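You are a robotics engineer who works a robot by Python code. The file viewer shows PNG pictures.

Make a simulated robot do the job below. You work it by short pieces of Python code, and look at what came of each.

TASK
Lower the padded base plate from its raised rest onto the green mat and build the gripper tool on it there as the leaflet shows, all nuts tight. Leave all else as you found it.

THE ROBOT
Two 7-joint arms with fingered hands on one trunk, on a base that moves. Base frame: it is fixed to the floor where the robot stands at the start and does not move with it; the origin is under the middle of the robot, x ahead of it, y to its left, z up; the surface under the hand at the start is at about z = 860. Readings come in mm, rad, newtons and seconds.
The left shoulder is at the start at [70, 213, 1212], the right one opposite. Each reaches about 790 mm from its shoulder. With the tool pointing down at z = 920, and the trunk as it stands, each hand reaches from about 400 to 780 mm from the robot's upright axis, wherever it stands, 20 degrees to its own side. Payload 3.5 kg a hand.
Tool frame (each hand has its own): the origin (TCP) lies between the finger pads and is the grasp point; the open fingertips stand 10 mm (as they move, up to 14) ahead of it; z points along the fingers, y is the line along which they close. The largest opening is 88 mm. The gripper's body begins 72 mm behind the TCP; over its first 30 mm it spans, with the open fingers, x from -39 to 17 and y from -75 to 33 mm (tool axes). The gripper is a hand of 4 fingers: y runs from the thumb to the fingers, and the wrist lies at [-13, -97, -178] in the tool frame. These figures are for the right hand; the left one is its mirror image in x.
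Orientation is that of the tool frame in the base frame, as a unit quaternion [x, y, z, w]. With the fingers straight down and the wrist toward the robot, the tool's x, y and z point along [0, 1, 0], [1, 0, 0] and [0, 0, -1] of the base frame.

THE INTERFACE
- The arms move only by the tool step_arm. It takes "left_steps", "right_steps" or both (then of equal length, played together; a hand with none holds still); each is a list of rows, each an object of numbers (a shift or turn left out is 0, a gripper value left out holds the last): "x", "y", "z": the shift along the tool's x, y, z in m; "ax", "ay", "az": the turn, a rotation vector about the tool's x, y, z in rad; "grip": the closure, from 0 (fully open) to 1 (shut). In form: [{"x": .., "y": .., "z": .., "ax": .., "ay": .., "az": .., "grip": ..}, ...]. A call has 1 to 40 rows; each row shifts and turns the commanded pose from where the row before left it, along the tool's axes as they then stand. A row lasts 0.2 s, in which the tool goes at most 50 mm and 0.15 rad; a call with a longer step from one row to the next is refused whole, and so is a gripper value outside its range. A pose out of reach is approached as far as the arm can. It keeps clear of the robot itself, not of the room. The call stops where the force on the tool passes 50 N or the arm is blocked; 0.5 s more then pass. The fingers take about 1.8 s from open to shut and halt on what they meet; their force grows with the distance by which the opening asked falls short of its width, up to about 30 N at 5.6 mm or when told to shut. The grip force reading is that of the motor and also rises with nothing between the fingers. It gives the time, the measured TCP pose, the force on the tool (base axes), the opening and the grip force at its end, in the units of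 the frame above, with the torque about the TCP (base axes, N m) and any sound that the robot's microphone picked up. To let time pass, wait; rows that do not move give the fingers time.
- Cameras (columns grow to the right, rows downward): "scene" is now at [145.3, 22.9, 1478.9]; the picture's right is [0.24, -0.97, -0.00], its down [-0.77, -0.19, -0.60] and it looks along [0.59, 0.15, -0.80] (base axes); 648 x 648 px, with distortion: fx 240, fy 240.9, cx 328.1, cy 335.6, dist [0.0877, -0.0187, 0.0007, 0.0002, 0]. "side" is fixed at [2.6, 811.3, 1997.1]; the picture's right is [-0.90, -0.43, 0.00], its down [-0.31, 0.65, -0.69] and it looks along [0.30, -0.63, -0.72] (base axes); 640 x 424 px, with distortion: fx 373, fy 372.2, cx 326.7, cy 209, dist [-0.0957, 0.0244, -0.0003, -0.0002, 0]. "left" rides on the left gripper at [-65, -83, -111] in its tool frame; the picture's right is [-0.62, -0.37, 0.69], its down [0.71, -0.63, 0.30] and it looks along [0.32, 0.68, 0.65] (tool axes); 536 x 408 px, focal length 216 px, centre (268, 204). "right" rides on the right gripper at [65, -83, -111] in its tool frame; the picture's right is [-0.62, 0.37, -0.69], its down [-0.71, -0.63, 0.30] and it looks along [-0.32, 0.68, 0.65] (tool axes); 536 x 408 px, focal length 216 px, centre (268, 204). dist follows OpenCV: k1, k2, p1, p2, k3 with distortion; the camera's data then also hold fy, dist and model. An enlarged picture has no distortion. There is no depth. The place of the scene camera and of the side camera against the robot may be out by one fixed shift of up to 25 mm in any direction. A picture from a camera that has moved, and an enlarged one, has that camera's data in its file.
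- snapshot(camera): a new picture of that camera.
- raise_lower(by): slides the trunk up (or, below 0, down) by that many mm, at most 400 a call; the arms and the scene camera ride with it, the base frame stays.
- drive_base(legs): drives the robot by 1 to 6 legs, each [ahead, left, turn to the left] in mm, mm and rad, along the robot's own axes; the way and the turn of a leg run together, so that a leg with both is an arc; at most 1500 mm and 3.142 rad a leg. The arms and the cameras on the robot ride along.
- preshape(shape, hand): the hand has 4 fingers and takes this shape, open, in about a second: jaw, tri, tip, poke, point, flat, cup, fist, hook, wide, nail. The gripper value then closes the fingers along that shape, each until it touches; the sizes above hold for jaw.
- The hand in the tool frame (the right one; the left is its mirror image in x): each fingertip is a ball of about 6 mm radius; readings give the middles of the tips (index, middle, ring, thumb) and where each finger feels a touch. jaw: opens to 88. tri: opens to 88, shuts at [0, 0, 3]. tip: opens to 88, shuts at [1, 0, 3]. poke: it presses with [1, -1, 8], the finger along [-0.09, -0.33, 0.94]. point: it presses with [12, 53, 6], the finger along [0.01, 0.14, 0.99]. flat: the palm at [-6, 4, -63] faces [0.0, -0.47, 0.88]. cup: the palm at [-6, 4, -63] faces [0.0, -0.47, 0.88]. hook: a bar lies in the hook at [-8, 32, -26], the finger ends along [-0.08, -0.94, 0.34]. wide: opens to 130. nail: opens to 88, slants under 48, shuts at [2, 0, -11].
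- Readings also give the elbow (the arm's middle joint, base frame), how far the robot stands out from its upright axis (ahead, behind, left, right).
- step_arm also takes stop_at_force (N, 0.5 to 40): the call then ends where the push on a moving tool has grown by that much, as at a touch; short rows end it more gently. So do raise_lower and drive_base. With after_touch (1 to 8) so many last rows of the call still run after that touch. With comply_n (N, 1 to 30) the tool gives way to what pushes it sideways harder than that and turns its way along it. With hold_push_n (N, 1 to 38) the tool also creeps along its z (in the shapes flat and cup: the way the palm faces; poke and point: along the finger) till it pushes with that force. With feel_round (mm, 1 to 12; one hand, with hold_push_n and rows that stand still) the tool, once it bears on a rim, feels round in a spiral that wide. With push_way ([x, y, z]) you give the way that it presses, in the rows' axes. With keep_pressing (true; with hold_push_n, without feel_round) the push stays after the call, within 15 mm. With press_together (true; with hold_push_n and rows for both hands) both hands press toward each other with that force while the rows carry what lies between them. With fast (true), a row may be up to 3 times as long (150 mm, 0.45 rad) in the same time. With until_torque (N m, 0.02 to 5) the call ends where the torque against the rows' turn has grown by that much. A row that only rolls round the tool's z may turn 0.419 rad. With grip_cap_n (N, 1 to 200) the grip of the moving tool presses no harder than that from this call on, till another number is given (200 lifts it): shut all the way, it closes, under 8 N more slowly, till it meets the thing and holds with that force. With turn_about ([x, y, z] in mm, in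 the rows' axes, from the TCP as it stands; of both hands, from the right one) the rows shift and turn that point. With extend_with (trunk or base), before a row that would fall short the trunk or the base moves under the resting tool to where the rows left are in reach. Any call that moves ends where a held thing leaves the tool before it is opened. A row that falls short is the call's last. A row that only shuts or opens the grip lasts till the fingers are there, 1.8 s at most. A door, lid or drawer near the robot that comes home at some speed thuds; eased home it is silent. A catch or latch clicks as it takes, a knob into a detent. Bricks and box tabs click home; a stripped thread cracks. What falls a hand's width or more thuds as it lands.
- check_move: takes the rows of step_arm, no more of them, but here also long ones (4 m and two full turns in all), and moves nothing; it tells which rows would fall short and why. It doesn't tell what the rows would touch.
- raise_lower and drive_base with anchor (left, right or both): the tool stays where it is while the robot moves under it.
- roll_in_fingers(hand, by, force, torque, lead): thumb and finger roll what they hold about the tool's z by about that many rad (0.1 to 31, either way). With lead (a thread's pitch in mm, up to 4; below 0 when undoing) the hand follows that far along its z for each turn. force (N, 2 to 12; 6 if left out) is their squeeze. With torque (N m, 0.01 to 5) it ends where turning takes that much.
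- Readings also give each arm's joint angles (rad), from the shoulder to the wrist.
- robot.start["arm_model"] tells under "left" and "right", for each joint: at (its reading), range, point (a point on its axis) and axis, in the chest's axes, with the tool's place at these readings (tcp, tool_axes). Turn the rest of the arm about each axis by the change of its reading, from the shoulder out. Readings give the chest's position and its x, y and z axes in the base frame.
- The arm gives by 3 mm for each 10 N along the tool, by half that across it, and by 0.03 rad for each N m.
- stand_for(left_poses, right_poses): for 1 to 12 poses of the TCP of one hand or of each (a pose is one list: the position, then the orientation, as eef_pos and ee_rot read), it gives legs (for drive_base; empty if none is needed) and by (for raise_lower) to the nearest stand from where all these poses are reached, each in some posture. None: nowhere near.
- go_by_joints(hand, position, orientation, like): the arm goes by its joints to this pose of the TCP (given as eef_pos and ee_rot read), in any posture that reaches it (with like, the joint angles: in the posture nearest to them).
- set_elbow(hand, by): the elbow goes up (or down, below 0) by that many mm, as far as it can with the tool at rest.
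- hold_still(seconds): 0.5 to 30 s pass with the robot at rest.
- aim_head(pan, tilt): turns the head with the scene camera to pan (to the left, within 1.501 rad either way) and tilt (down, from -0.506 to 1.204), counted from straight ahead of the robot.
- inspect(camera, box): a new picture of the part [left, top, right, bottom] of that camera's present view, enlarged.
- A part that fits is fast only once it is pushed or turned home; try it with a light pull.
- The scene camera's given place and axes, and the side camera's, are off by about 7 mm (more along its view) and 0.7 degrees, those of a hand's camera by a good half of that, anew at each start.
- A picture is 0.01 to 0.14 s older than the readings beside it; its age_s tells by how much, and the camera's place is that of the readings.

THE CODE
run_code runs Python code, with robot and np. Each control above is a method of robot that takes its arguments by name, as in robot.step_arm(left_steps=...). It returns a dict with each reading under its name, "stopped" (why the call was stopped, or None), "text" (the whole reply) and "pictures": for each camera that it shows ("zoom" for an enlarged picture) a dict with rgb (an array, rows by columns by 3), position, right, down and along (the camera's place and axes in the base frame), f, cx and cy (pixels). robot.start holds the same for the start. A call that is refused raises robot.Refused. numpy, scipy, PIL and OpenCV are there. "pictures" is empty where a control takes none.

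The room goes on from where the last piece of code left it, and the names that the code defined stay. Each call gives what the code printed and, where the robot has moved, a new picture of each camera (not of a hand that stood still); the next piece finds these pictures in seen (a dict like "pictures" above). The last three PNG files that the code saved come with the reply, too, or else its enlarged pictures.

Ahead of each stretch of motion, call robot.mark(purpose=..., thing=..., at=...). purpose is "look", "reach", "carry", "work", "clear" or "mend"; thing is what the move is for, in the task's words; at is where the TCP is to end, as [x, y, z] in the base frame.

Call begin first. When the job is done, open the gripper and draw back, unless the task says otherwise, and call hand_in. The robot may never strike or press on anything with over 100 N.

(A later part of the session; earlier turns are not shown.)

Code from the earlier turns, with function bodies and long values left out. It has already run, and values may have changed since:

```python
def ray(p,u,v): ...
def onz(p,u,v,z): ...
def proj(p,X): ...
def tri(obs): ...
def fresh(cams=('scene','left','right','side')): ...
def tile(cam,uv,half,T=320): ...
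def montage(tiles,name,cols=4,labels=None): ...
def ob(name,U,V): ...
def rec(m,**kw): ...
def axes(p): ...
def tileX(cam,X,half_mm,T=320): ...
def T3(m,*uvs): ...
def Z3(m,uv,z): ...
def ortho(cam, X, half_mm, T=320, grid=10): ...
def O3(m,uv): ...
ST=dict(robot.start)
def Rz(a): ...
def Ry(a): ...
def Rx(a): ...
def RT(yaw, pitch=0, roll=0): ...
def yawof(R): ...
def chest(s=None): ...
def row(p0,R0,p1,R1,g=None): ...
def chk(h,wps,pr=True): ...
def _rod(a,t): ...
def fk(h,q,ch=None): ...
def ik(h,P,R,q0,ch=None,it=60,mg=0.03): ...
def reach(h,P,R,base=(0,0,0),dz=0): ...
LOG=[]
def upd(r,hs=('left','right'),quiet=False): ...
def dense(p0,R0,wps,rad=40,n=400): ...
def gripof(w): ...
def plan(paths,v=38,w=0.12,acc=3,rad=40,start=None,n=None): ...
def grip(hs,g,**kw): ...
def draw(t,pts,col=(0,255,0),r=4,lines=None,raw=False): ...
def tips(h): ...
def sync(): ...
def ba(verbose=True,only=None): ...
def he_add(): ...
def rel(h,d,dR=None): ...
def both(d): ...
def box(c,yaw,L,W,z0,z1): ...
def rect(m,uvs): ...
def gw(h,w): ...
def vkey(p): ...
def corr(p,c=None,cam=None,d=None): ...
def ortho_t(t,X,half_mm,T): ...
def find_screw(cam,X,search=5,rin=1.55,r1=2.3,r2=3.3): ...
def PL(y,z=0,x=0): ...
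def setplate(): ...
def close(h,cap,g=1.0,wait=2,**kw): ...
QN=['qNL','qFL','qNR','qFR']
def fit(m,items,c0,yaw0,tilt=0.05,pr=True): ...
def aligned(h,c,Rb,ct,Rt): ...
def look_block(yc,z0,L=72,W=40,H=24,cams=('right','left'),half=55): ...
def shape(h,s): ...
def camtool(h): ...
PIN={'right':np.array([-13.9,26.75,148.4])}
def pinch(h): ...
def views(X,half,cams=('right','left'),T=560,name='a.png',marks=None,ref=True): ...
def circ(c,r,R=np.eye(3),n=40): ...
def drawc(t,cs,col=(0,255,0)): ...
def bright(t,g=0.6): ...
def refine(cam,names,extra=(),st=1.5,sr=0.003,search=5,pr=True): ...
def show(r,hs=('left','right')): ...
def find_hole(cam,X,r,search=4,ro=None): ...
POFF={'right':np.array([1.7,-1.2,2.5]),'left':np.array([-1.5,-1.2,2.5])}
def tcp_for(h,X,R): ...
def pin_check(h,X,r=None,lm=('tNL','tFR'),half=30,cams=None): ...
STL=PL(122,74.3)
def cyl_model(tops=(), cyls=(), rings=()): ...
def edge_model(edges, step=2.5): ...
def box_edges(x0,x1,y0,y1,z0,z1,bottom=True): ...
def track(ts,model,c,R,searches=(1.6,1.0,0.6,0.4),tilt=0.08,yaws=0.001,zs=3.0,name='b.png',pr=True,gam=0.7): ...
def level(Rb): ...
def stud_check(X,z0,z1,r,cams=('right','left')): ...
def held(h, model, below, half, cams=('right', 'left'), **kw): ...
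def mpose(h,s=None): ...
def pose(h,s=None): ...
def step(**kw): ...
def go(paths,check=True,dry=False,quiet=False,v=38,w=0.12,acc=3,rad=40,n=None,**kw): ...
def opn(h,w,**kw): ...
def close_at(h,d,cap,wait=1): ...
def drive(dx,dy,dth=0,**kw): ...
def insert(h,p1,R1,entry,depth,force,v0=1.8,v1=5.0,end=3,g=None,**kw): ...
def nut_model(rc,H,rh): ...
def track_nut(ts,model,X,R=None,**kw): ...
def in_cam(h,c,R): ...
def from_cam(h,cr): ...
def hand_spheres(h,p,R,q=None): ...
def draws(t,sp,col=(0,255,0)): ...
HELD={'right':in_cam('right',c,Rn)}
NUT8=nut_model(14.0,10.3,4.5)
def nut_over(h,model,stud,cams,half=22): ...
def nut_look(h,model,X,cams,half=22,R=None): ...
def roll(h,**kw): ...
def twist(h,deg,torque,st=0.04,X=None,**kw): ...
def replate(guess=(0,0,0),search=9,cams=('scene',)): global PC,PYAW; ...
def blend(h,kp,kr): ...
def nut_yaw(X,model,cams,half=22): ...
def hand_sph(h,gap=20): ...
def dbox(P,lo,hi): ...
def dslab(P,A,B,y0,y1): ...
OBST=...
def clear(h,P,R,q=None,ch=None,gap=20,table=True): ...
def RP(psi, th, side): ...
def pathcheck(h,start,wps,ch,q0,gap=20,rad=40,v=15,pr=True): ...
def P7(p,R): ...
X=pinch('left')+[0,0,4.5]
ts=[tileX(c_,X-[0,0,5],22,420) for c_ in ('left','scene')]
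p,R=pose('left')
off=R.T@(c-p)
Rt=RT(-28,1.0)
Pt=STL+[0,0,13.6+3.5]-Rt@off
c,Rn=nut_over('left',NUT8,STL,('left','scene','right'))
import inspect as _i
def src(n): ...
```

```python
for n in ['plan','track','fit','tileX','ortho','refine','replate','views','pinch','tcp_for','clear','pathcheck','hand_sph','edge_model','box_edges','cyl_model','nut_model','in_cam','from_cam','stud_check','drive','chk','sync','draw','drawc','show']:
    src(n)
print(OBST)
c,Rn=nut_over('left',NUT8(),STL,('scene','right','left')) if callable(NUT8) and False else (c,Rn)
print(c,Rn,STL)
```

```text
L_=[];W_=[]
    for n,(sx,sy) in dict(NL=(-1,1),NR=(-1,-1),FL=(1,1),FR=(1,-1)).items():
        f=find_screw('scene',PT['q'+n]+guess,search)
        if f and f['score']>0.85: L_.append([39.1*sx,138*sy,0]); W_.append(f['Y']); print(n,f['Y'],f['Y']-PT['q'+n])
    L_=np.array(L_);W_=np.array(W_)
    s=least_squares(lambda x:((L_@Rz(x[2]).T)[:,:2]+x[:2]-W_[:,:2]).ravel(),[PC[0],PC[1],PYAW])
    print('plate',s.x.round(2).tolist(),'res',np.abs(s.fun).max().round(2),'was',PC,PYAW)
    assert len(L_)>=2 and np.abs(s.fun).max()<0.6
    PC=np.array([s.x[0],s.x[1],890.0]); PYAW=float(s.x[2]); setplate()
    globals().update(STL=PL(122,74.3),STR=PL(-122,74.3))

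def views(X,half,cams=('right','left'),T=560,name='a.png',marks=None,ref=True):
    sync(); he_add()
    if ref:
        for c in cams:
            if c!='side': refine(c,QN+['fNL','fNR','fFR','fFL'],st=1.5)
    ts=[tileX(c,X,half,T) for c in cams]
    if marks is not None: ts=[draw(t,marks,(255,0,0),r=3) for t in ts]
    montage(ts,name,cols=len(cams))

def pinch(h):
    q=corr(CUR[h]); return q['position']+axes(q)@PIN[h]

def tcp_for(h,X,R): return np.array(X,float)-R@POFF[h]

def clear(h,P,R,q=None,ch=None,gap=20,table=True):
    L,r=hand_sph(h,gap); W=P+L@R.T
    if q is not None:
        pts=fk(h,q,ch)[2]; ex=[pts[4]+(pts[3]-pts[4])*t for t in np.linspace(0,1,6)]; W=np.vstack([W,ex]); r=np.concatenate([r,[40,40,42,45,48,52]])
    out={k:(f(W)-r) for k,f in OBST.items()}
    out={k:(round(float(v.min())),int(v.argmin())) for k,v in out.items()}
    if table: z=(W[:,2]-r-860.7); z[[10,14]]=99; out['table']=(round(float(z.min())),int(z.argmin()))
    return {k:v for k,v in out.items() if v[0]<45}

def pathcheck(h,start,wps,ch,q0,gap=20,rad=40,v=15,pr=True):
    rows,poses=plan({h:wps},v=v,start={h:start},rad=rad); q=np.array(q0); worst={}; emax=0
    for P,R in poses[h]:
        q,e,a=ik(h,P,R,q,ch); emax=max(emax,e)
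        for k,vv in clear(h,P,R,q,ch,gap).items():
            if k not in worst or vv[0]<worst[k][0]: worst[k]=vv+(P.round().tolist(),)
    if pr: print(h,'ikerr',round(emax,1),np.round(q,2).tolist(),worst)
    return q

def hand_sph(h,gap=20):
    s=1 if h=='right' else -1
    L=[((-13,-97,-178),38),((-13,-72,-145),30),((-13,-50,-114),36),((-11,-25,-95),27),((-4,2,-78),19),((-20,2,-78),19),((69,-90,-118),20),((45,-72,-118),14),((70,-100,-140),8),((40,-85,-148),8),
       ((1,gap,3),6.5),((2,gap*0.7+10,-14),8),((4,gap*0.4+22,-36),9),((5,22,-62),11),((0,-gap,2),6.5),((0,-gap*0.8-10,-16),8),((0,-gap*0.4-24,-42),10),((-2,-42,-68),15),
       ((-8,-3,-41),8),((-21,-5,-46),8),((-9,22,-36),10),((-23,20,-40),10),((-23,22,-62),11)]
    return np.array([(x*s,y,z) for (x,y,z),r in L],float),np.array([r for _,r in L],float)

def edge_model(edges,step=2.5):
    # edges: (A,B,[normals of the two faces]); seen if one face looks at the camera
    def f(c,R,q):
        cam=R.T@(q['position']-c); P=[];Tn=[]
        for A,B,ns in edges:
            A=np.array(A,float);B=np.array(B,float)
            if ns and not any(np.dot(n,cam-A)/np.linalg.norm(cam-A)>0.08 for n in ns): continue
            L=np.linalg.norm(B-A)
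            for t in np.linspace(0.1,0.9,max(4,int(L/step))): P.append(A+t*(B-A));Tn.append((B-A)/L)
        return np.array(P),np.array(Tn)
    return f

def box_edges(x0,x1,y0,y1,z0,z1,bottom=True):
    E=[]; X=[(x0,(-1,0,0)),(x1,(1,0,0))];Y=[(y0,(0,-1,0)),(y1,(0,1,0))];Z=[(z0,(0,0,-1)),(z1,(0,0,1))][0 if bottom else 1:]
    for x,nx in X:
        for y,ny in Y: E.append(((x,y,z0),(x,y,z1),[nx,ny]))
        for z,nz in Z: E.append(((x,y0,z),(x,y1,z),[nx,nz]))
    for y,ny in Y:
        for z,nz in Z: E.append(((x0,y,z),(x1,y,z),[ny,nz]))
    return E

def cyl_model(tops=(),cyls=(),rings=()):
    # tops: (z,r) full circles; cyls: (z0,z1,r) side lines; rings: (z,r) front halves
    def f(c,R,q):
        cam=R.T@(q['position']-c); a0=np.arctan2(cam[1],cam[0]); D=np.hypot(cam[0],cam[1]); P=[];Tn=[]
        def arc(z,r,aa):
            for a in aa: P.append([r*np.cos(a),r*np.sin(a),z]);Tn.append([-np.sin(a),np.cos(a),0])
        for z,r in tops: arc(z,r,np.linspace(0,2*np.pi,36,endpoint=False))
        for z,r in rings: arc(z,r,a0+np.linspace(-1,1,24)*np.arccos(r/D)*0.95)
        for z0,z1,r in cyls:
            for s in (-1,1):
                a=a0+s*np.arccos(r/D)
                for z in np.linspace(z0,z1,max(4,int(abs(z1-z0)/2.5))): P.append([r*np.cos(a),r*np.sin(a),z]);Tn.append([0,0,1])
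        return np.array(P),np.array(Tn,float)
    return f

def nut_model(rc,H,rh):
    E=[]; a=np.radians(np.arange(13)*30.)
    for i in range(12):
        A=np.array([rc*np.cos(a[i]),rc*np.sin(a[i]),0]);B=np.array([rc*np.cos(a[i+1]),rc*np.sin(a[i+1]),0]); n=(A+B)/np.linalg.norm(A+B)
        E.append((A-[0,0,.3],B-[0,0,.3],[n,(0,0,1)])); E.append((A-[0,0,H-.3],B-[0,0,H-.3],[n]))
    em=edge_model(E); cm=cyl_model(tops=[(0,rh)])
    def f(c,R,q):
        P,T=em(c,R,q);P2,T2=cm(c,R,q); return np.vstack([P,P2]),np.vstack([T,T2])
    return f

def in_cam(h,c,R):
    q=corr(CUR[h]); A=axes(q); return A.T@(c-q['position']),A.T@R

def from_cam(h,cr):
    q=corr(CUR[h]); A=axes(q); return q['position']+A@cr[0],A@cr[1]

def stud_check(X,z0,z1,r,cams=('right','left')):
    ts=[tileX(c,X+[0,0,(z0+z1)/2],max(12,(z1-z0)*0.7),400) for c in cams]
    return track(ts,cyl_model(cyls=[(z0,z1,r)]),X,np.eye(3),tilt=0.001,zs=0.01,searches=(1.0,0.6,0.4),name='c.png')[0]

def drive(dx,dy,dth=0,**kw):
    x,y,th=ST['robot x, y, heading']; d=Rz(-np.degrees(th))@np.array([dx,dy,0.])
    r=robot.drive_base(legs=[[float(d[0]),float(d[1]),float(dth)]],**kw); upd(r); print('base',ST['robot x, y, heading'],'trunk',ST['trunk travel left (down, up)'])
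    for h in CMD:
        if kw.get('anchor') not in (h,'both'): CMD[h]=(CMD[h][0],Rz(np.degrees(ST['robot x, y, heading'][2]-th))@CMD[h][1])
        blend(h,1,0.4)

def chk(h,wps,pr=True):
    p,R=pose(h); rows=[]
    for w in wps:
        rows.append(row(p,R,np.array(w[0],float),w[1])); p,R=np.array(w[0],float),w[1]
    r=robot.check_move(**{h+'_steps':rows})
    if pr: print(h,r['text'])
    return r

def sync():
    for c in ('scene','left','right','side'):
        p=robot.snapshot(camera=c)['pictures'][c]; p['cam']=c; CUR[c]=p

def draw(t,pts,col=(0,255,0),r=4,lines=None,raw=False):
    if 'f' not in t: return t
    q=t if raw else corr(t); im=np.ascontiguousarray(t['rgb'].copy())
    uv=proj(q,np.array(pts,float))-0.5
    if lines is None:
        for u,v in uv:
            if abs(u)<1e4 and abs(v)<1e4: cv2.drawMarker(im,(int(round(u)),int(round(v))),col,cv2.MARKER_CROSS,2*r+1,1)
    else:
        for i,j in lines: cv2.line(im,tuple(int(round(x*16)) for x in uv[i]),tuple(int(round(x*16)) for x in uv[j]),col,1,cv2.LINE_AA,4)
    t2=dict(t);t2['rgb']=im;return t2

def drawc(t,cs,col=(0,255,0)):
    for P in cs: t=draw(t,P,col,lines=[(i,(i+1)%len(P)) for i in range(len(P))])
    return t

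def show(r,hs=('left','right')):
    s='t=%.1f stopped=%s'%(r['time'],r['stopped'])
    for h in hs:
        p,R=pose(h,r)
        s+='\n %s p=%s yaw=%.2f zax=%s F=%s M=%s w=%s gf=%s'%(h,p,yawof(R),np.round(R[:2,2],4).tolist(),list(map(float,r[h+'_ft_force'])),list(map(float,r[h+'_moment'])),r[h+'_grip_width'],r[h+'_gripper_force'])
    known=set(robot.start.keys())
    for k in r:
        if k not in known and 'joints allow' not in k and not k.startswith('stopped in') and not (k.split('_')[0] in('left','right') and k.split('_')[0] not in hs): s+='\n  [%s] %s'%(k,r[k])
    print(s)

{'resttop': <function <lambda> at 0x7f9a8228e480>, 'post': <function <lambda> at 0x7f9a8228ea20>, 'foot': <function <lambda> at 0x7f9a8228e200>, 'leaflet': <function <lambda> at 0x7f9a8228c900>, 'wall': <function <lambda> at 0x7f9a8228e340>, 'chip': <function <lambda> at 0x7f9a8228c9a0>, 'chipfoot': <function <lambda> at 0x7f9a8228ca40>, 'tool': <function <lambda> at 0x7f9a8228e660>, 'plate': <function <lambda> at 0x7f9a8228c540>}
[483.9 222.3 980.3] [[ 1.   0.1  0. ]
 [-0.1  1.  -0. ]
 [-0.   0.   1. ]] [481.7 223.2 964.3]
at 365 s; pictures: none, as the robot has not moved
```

```python
np.set_printoptions(precision=2,suppress=True)
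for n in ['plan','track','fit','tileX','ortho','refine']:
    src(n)
print(type(NUT8), NUT8)
print(LOG[-3:])
```

```text
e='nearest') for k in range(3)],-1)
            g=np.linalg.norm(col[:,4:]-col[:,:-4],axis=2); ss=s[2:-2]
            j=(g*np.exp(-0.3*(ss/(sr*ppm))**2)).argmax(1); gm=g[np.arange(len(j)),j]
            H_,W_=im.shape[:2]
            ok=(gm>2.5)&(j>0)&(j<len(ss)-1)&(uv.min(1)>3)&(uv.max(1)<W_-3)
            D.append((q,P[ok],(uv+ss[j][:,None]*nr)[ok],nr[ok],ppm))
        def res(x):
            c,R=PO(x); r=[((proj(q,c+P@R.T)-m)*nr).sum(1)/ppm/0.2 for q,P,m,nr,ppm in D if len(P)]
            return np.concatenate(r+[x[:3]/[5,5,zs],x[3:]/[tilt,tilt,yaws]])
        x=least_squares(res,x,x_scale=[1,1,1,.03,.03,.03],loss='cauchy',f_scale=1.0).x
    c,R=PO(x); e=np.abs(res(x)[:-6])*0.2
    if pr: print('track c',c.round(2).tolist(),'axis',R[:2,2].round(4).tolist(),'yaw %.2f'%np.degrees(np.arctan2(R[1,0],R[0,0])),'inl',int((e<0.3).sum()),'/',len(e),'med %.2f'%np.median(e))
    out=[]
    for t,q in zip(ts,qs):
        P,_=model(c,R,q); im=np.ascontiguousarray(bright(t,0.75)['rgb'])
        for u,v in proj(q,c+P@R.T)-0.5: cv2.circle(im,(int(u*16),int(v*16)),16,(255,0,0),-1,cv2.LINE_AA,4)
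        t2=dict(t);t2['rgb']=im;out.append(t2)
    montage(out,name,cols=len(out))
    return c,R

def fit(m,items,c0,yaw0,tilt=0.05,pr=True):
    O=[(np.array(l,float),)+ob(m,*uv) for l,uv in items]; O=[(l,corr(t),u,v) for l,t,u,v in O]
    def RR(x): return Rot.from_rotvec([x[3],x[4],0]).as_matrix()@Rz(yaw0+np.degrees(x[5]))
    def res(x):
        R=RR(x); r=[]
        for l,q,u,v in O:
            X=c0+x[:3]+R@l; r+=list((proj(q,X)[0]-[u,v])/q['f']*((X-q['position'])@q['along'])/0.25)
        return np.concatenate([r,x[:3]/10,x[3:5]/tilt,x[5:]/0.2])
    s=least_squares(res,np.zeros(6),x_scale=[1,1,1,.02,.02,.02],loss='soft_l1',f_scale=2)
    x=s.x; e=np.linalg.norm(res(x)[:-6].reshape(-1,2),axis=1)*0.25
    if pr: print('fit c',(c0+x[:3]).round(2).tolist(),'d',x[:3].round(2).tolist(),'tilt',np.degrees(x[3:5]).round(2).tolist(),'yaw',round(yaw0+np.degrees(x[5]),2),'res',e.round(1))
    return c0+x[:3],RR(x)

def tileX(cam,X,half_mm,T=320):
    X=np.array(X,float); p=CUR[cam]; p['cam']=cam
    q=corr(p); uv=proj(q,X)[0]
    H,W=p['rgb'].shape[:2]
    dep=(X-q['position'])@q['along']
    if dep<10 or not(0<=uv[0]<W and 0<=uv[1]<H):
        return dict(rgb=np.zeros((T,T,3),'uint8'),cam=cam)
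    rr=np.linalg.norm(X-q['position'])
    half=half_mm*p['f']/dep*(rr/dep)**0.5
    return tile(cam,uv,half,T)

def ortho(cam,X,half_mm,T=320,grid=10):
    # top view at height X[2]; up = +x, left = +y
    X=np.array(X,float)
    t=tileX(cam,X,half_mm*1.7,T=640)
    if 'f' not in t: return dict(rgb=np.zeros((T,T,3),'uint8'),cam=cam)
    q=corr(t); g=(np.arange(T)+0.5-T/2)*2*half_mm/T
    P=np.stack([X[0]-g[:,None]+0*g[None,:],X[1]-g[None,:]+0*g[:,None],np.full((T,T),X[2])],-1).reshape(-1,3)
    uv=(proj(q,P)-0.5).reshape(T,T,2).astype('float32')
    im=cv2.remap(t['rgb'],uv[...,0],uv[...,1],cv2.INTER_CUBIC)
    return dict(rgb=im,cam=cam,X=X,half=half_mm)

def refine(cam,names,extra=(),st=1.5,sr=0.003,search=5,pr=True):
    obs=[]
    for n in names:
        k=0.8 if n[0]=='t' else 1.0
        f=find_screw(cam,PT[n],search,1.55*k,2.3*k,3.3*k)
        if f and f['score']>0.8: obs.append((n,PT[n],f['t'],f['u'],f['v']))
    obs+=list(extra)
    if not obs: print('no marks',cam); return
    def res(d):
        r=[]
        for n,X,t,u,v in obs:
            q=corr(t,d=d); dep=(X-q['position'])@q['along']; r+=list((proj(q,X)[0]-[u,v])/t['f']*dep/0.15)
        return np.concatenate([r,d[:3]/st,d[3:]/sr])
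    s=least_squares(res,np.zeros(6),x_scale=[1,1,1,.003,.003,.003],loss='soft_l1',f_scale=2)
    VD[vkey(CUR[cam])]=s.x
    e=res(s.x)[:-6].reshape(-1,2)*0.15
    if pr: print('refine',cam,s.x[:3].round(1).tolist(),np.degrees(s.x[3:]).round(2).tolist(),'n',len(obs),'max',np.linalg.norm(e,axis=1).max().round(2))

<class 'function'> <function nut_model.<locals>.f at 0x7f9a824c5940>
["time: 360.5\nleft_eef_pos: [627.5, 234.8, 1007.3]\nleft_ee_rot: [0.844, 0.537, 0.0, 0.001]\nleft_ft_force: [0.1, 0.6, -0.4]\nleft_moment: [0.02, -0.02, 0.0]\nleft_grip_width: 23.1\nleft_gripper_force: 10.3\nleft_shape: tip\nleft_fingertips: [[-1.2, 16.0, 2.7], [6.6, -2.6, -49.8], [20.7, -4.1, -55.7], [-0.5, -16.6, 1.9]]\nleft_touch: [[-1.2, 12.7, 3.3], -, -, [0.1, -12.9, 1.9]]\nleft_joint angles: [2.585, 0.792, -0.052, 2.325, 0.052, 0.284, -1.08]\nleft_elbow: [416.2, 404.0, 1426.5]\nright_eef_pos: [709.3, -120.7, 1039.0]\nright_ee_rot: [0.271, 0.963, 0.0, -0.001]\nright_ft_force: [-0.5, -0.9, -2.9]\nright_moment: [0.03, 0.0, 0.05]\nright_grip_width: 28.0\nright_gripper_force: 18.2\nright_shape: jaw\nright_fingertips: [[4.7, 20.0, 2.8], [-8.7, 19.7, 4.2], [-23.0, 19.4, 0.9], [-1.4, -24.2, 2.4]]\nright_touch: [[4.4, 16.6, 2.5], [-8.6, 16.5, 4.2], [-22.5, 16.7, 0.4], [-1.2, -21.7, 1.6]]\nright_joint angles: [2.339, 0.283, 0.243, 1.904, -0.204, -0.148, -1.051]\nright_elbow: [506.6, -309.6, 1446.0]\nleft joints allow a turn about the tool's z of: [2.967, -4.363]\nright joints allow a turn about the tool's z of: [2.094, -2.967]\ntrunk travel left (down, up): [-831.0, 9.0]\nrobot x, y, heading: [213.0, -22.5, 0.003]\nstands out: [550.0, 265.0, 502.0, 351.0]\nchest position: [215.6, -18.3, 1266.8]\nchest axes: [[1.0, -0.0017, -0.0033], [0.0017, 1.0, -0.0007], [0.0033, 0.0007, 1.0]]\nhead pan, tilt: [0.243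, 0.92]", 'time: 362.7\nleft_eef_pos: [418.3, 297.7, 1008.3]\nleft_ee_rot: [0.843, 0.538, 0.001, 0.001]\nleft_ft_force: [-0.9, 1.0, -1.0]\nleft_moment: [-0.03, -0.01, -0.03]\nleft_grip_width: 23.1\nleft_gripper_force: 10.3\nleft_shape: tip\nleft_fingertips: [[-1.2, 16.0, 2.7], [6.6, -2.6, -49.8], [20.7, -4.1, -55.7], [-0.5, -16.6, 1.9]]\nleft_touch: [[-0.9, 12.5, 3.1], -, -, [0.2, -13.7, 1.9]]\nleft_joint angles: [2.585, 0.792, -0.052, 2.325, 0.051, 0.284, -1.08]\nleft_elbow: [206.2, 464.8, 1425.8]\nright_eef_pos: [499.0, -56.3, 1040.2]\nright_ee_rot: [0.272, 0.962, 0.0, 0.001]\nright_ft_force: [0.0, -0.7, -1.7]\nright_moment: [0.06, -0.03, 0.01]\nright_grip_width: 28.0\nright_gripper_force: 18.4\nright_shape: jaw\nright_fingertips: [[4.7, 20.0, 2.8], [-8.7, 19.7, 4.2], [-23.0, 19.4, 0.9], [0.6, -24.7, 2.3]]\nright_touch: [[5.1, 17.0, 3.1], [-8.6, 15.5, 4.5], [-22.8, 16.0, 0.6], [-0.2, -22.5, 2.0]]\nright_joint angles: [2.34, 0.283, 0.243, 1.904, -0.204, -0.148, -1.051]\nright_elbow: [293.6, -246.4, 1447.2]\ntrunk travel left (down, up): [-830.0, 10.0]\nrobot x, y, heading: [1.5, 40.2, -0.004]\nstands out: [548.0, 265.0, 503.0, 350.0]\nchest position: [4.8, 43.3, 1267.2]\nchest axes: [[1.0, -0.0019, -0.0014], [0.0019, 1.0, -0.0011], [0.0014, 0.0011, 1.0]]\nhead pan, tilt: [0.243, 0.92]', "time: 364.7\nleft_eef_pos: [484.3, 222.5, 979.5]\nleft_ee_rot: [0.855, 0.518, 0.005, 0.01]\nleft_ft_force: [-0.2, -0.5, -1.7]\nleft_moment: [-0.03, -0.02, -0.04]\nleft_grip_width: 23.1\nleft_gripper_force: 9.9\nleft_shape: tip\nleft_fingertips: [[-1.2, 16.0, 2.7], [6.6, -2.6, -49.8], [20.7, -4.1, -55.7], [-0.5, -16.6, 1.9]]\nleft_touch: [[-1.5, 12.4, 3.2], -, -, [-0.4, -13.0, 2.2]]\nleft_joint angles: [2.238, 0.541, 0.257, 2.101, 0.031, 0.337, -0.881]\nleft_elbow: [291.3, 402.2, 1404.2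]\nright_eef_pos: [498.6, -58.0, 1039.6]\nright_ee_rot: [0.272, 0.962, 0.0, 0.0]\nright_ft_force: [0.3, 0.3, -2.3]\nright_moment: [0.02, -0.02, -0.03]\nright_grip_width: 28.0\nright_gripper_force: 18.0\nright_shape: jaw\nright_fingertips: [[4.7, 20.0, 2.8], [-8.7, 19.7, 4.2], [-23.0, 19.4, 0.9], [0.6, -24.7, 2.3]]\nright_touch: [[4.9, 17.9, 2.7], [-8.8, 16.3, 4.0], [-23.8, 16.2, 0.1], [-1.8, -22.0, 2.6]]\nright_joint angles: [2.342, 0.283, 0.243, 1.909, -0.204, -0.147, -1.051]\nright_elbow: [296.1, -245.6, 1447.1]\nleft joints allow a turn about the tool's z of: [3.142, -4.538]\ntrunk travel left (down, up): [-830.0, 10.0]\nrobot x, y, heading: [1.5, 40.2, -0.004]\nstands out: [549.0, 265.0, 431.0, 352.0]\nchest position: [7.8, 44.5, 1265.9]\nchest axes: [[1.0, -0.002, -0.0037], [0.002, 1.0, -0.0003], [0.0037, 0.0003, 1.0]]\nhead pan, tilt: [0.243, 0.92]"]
at 365 s; pictures: none, as the robot has not moved
```

```python
c2,R2=nut_over('left',NUT8,STL,('scene','right','left'))
print(c2,R2[:2,2].round(3).tolist(), STL)
```

```text
refine scene [0.2, 0.1, -0.1] [0.01, 0.02, 0.01] n 7 max 0.18
refine right [-1.2, -1.2, 0.7] [-0.19, 0.02, 0.04] n 4 max 0.12
refine left [1.6, -0.7, 0.1] [0.0, 0.14, -0.09] n 5 max 0.18
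from hand [483.56 222.03 980.5 ] [0.034, -0.032]
track c [483.83, 222.31, 980.36] axis [0.0348, -0.0252] yaw -6.39 inl 252 / 282 med 0.11
[483.83 222.31 980.36] [0.035, -0.025] [481.66 223.17 964.3 ]
at 365 s; pictures: b.png, a.png
```

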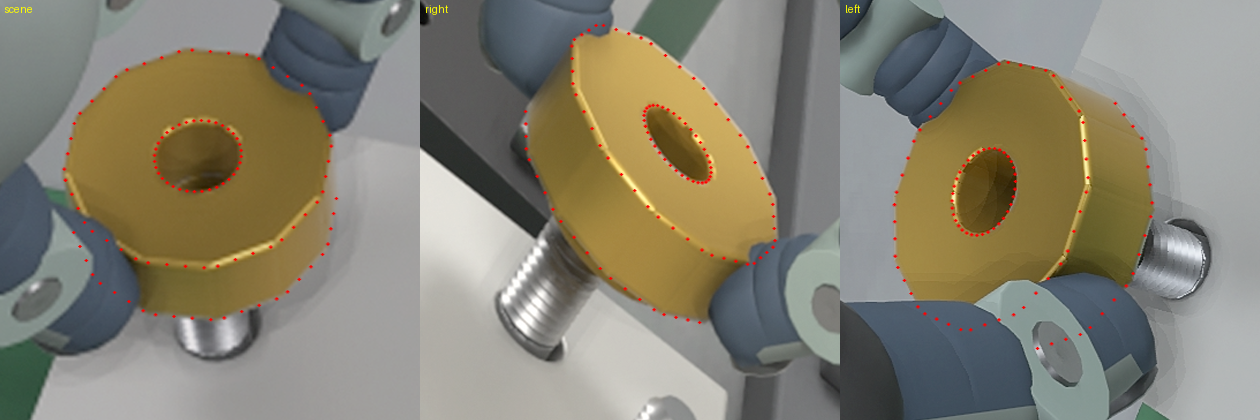

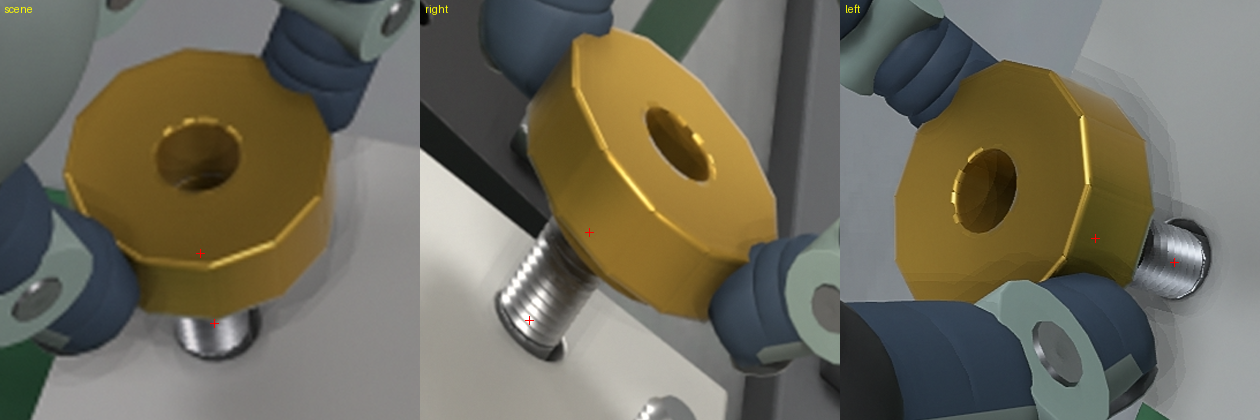

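```python
import re
for t in LOG[-32:]:
    d=dict(l.split(': ',1) for l in t.split('\n') if ': ' in l)
    keep=[k for k in d if k in('time','right_eef_pos','right_ft_force','right_moment','right_grip_width','right_gripper_force','right_shape') or not(k.startswith(('left','right','trunk','robot','stands','chest','head')))]
    print({k.replace('right_',''):d[k] for k in keep})
print(POFF,PIN)
```

```text
{'time': '170.3', 'eef_pos': '[497.8, -375.4, 872.8]', 'ft_force': '[-0.1, 0.7, 0.0]', 'moment': '[-0.01, -0.01, -0.04]', 'grip_width': '22.4', 'gripper_force': '10.6', 'shape': 'tip'}
{'time': '171.8', 'eef_pos': '[499.8, -374.4, 898.9]', 'ft_force': '[-1.0, -0.1, -0.1]', 'moment': '[-0.02, 0.02, 0.01]', 'grip_width': '21.1', 'gripper_force': '9.6', 'shape': 'tip'}
{'time': '176.0', 'eef_pos': '[468.2, -186.1, 999.5]', 'ft_force': '[0.7, -0.8, -0.3]', 'moment': '[-0.03, -0.02, 0.0]', 'grip_width': '21.1', 'gripper_force': '9.8', 'shape': 'tip'}
{'time': '179.5', 'eef_pos': '[469.0, -185.9, 1000.9]', 'ft_force': '[0.6, -0.1, -0.9]', 'moment': '[0.0, 0.03, 0.05]', 'grip_width': '21.1', 'gripper_force': '9.8', 'shape': 'tip'}
{'time': '182.2', 'eef_pos': '[469.5, -185.8, 1000.7]', 'ft_force': '[-0.6, 0.5, -0.7]', 'moment': '[0.0, 0.0, -0.01]', 'grip_width': '21.1', 'gripper_force': '10.1', 'shape': 'tip'}
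{'time': '185.8', 'eef_pos': '[479.0, -31.1, 979.5]', 'ft_force': '[-0.3, 0.7, -0.5]', 'moment': '[0.0, 0.04, -0.03]', 'grip_width': '22.3', 'gripper_force': '9.6', 'shape': 'tip'}
{'time': '188.1', 'eef_pos': '[478.9, -31.2, 969.1]', 'ft_force': '[0.2, 0.2, -1.0]', 'moment': '[0.03, 0.0, -0.04]', 'grip_width': '22.3', 'gripper_force': '9.7', 'shape': 'tip'}
{'time': '189.8', 'eef_pos': '[478.5, -31.2, 967.5]', 'ft_force': '[-0.5, 1.0, -0.5]', 'moment': '[0.01, 0.01, 0.03]', 'grip_width': '22.3', 'gripper_force': '10.6', 'shape': 'tip', 'stopped in row 6 (right hand)': "the force on the tool changed by as much as was asked; the commanded pose now lies on the row's line, as far along as the tool got"}
{'time': '210.3', 'eef_pos': '[478.2, -29.8, 964.0]', 'ft_force': '[0.8, -0.2, -0.3]', 'moment': '[0.06, -0.04, 0.01]', 'grip_width': '29.5', 'gripper_force': '0.0', 'shape': 'tip', 'fingers rolled': '6.301', 'strokes': '10'}
{'time': '313.2', 'eef_pos': '[462.8, -25.0, 958.1]', 'ft_force': '[-0.1, 0.7, 1.2]', 'moment': '[0.05, -0.1, 0.07]', 'grip_width': '78.1', 'gripper_force': '0.1', 'shape': 'tip', 'fingers rolled': '18.553', 'strokes': '26'}
{'time': '315.3', 'eef_pos': '[479.4, -30.0, 960.5]', 'ft_force': '[-0.2, -0.5, 0.0]', 'moment': '[0.02, 0.01, 0.04]', 'grip_width': '47.1', 'gripper_force': '0.1', 'shape': 'tip'}
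{'time': '317.8', 'eef_pos': '[479.8, -33.2, 961.6]', 'ft_force': '[4.1, -1.7, -0.7]', 'moment': '[0.03, -0.02, 0.02]', 'grip_width': '19.2', 'gripper_force': '24.0', 'shape': 'tip'}
{'time': '322.6', 'eef_pos': '[478.9, -43.6, 959.2]', 'ft_force': '[-3.2, -8.2, 0.8]', 'moment': '[-0.04, -0.09, 0.05]', 'grip_width': '14.9', 'gripper_force': '24.3', 'shape': 'tip', 'stopped in row 12 (right hand)': 'the torque grew by the amount asked; the commanded pose is now the measured one'}
{'time': '324.7', 'eef_pos': '[478.3, -41.7, 994.2]', 'ft_force': '[0.3, 1.0, 0.3]', 'moment': '[0.02, 0.03, 0.01]', 'grip_width': '31.5', 'gripper_force': '0.1', 'shape': 'tip'}
{'time': '325.6', 'eef_pos': '[477.9, -41.6, 994.0]', 'ft_force': '[-0.6, 0.1, -0.5]', 'moment': '[0.01, 0.0, -0.05]', 'grip_width': '78.7', 'gripper_force': '0.1', 'shape': 'tri'}
{'time': '327.6', 'eef_pos': '[484.0, -16.4, 962.3]', 'ft_force': '[1.0, -0.2, 0.2]', 'moment': '[-0.01, 0.0, -0.03]', 'grip_width': '46.2', 'gripper_force': '0.0', 'shape': 'tri'}
{'time': '328.7', 'eef_pos': '[482.3, -21.5, 963.3]', 'ft_force': '[0.9, 0.8, 0.0]', 'moment': '[0.01, 0.01, 0.01]', 'grip_width': '37.7', 'gripper_force': '0.1', 'shape': 'tri'}
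{'time': '330.8', 'eef_pos': '[482.2, -21.5, 963.3]', 'ft_force': '[1.2, 0.4, -0.1]', 'moment': '[0.01, 0.0, -0.02]', 'grip_width': '18.7', 'gripper_force': '9.8', 'shape': 'tri'}
{'time': '332.8', 'eef_pos': '[482.1, -19.9, 962.6]', 'ft_force': '[-0.8, 3.0, 0.5]', 'moment': '[-0.01, 0.03, 0.12]', 'grip_width': '18.1', 'gripper_force': '14.7', 'shape': 'tri'}
{'time': '335.4', 'eef_pos': '[481.4, -17.3, 962.9]', 'ft_force': '[-0.9, 2.8, 0.6]', 'moment': '[0.02, 0.03, 0.17]', 'grip_width': '16.1', 'gripper_force': '21.9', 'shape': 'tri', 'stopped in row 7 (right hand)': 'the torque grew by the amount asked; the commanded pose is now the measured one'}
{'time': '336.9', 'eef_pos': '[481.2, -19.9, 962.6]', 'ft_force': '[0.1, -0.2, -0.8]', 'moment': '[-0.02, 0.02, -0.02]', 'grip_width': '48.1', 'gripper_force': '0.0', 'shape': 'tri'}
{'time': '340.5', 'eef_pos': '[582.5, -261.3, 1043.9]', 'ft_force': '[0.7, 0.0, 0.0]', 'moment': '[0.01, -0.03, 0.0]', 'grip_width': '48.5', 'gripper_force': '0.1', 'shape': 'tri'}
{'time': '341.4', 'eef_pos': '[582.5, -260.9, 1043.5]', 'ft_force': '[-0.3, 0.5, 0.0]', 'moment': '[0.0, 0.01, -0.02]', 'grip_width': '48.5', 'gripper_force': '0.0', 'shape': 'tri'}
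{'time': '342.3', 'eef_pos': '[582.5, -261.0, 1043.5]', 'ft_force': '[0.3, 0.5, -0.8]', 'moment': '[0.03, 0.05, -0.03]', 'grip_width': '87.5', 'gripper_force': '0.0', 'shape': 'jaw'}
{'time': '344.8', 'eef_pos': '[789.9, -320.9, 1042.9]', 'ft_force': '[-0.5, 0.5, -0.4]', 'moment': '[0.0, -0.02, -0.02]', 'grip_width': '82.9', 'gripper_force': '0.1', 'shape': 'jaw'}
{'time': '348.1', 'eef_pos': '[788.2, -320.3, 885.2]', 'ft_force': '[-0.3, 0.0, 0.0]', 'moment': '[-0.02, 0.04, 0.02]', 'grip_width': '60.7', 'gripper_force': '0.0', 'shape': 'jaw'}
{'time': '351.2', 'eef_pos': '[788.3, -320.3, 884.9]', 'ft_force': '[-0.3, -0.4, -0.1]', 'moment': '[0.0, -0.01, 0.0]', 'grip_width': '60.7', 'gripper_force': '0.1', 'shape': 'jaw'}
{'time': '353.5', 'eef_pos': '[787.6, -320.5, 882.3]', 'ft_force': '[0.0, 0.0, 0.9]', 'moment': '[0.0, 0.0, 0.01]', 'grip_width': '28.6', 'gripper_force': '17.6', 'shape': 'jaw'}
{'time': '355.6', 'eef_pos': '[787.5, -320.6, 882.2]', 'ft_force': '[0.0, 0.1, 1.0]', 'moment': '[0.01, 0.02, 0.01]', 'grip_width': '28.3', 'gripper_force': '17.8', 'shape': 'jaw'}
{'time': '360.5', 'eef_pos': '[709.3, -120.7, 1039.0]', 'ft_force': '[-0.5, -0.9, -2.9]', 'moment': '[0.03, 0.0, 0.05]', 'grip_width': '28.0', 'gripper_force': '18.2', 'shape': 'jaw'}
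{'time': '362.7', 'eef_pos': '[499.0, -56.3, 1040.2]', 'ft_force': '[0.0, -0.7, -1.7]', 'moment': '[0.06, -0.03, 0.01]', 'grip_width': '28.0', 'gripper_force': '18.4', 'shape': 'jaw'}
{'time': '364.7', 'eef_pos': '[498.6, -58.0, 1039.6]', 'ft_force': '[0.3, 0.3, -2.3]', 'moment': '[0.02, -0.02, -0.03]', 'grip_width': '28.0', 'gripper_force': '18.0', 'shape': 'jaw'}
{'right': array([ 1.3, -0.9,  2.7]), 'left': array([-1.5, -1.2,  2.5])} {'right': array([-13.9 ,  26.75, 148.4 ]), 'left': array([  7.94,  28.77, 154.12])}
at 365 s; pictures: none, as the robot has not moved
```

```python
c,Rn=c2,R2
mid=c-Rn[:,2]*11.0
d=np.array([STL[0]-mid[0],STL[1]-mid[1],0]); print(d)
p,R=pose('left')
robot.mark(purpose='carry',thing='big nut onto the left end stud',at=(p+d-[0,0,11]).tolist())
r=insert('left',p+d,R,entry=13,depth=13,force=3,v0=1.5)
c3,R3=nut_look('left',NUT8,c+d-[0,0,p[2]-mpose('left')[0][2]],('scene','right','left'),R=Rn)
```

```text
[-1.79  0.58  0.  ]
t=367.8 stopped=stopped in row 11 (left hand): the force on the tool changed by as much as was asked; the commanded pose now lies on the row's line, as far along as the tool got
 left p=[481.5 222.9 966.5] yaw=-27.58 zax=[0.0189, -0.0119] F=[-0.8, -0.3, 0.2] M=[-0.02, 0.01, 0.01] w=23.0 gf=10.1
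  [left_touch] [[-1.3, 12.0, 3.2], None, None, [0.1, -14.1, 1.7]]
went down 12.7 of 13
track c [481.52, 223.21, 968.99] axis [0.0044, -0.0024] yaw -6.67 inl 274 / 293 med 0.10
pinch-nut top [-1.13  0.98 -5.43]
at 368 s; pictures: scene, left, side, b.png
```

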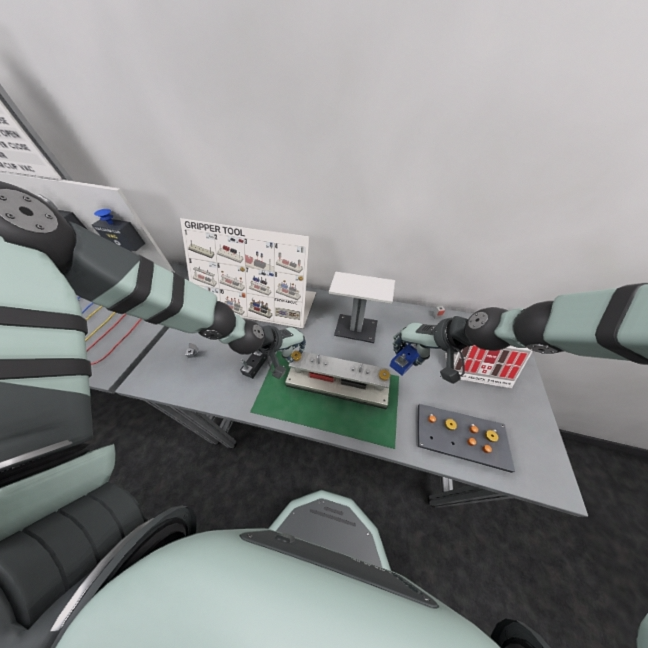

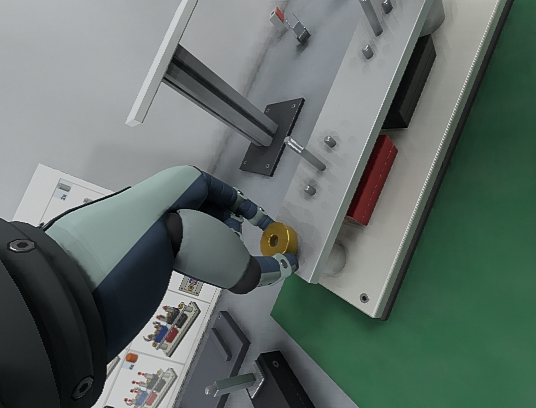

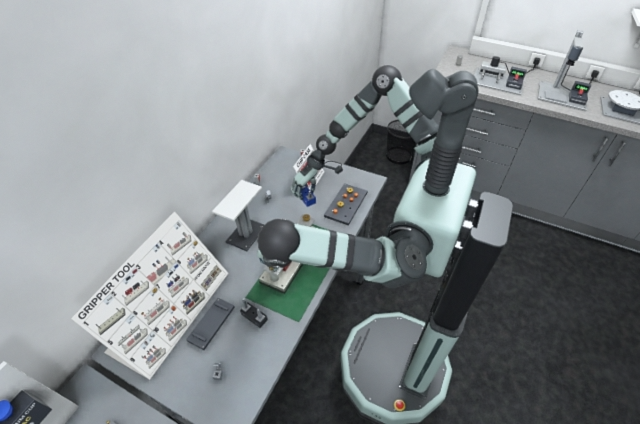

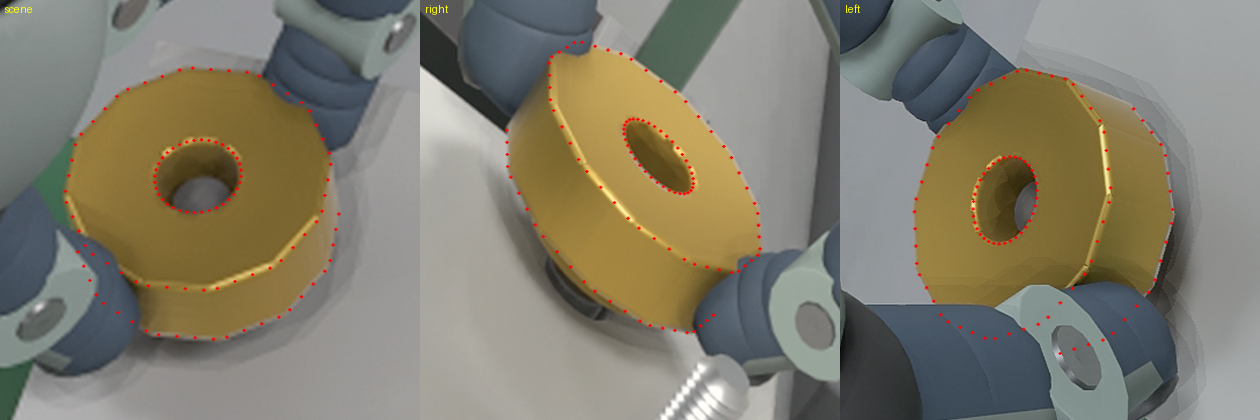

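```python
robot.mark(purpose='work',thing='screw the big nut down the left end stud',at=[481.5,222.9,962.0])
r=roll('left',by=18.5,force=7,torque=0.1,lead=1.5)
print(r['text'][-600:])
c4,R4=nut_look('left',NUT8,c3-[0,0,4.4],('scene','right','left'),R=R3)
```

```text
t=425.1 stopped=None
 left p=[481.1 222.9 961.5] yaw=-27.58 zax=[0.0189, -0.0119] F=[-0.2, 0.4, 1.2] M=[-0.01, 0.02, 0.01] w=31.0 gf=0.1
  [fingers rolled] 18.518
  [strokes] 29
ingertips: [[5.1, 19.0, 2.6], [-9.5, 19.8, 3.6], [-23.2, 19.0, -0.4], [-1.5, -26.2, 2.9]]
right_touch: [[4.6, 16.5, 2.6], [-8.6, 15.3, 2.9], [-23.3, 15.5, 0.3], [-0.8, -23.5, 2.6]]
right_joint angles: [2.34, 0.283, 0.243, 1.908, -0.204, -0.148, -1.051]
right_elbow: [296.1, -245.6, 1447.1]
trunk travel left (down, up): [-830.0, 10.0]
robot x, y, heading: [1.5, 40.2, -0.004]
stands out: [550.0, 265.0, 431.0, 352.0]
chest position: [7.7, 44.5, 1265.9]
chest axes: [[1.0, -0.002, -0.0036], [0.002, 1.0, -0.0002], [0.0036, 0.0002, 1.0]]
head pan, tilt: [0.243, 0.92]
fingers rolled: 18.518
strokes: 29
track c [481.51, 223.12, 964.67] axis [0.0063, -0.0073] yaw 0.59 inl 299 / 311 med 0.09
pinch-nut top [-1.36  1.17 -5.47]
at 425 s; pictures: scene, left, side, b.png
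```

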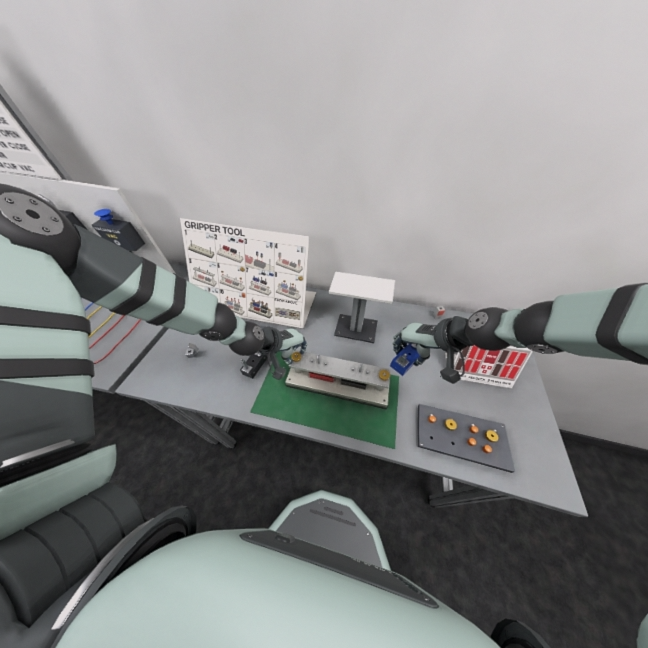

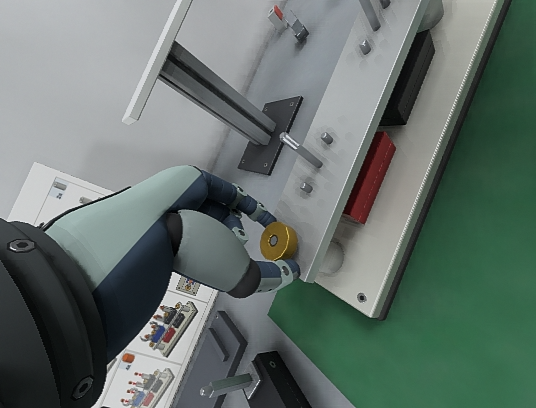

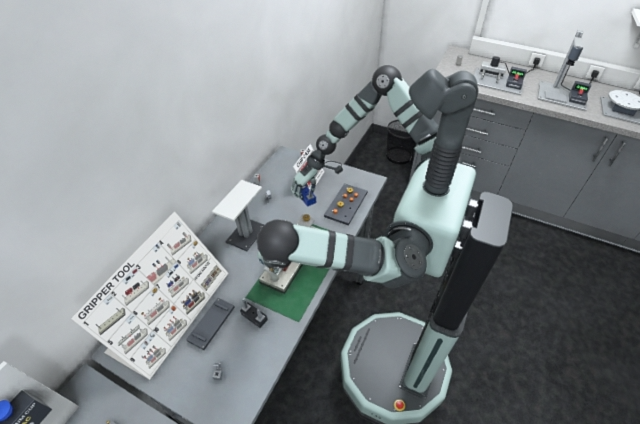

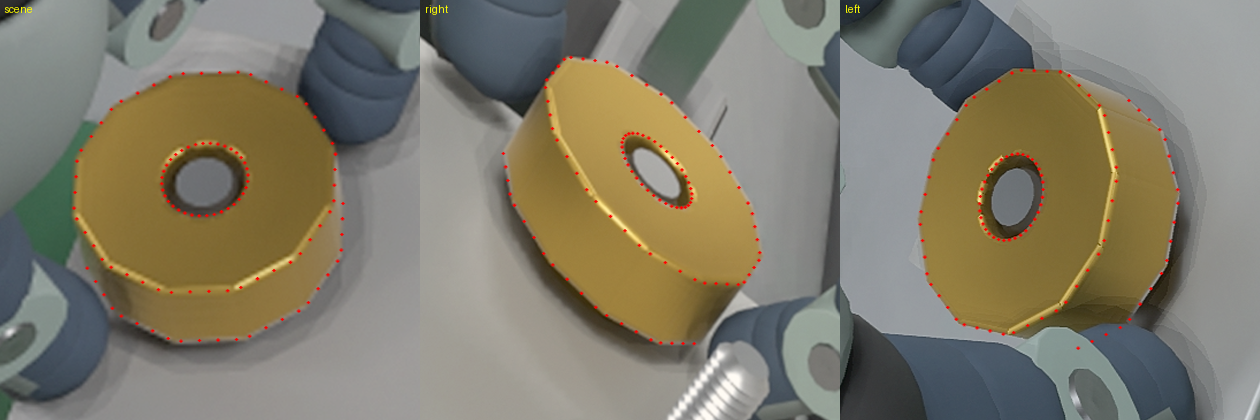

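```python
robot.mark(purpose='work',thing='screw the big nut down the left end stud',at=[481.2,222.9,960.6])
r=roll('left',by=4.6,force=8,lead=1.5)
print(r['stopped'],[ (k,r[k]) for k in r if not k.startswith(('left','right','text','pictures'))])
c5,R5=nut_look('left',NUT8,c4-[0,0,0.85],('scene','right','left'),R=R4)
```

```text
t=446.1 stopped=None
 left p=[480.8 223.1 960.5] yaw=-27.48 zax=[0.0162, -0.0112] F=[0.1, 0.0, 0.3] M=[0.03, 0.0, -0.04] w=29.9 gf=0.1
  [left_mean force] [-0.44, 0.39, 0.22]
  [fingers rolled] 4.59
  [strokes] 9
None [('stopped', None), ('time', 446.1), ('trunk travel left (down, up)', [-830.0, 10.0]), ('robot x, y, heading', [1.5, 40.3, -0.004]), ('stands out', [547.0, 265.0, 431.0, 352.0]), ('chest position', [7.3, 44.5, 1265.9]), ('chest axes', [[1.0, -0.0019, -0.0033], [0.0019, 1.0, -0.0003], [0.0033, 0.0003, 1.0]]), ('head pan, tilt', [0.243, 0.92]), ('fingers rolled', 4.59), ('strokes', 9)]
track c [481.49, 223.18, 963.85] axis [0.0032, -0.0046] yaw -6.45 inl 297 / 307 med 0.09
pinch-nut top [-1.53  1.36 -6.21]
at 446 s; pictures: scene, right, side, b.png
```

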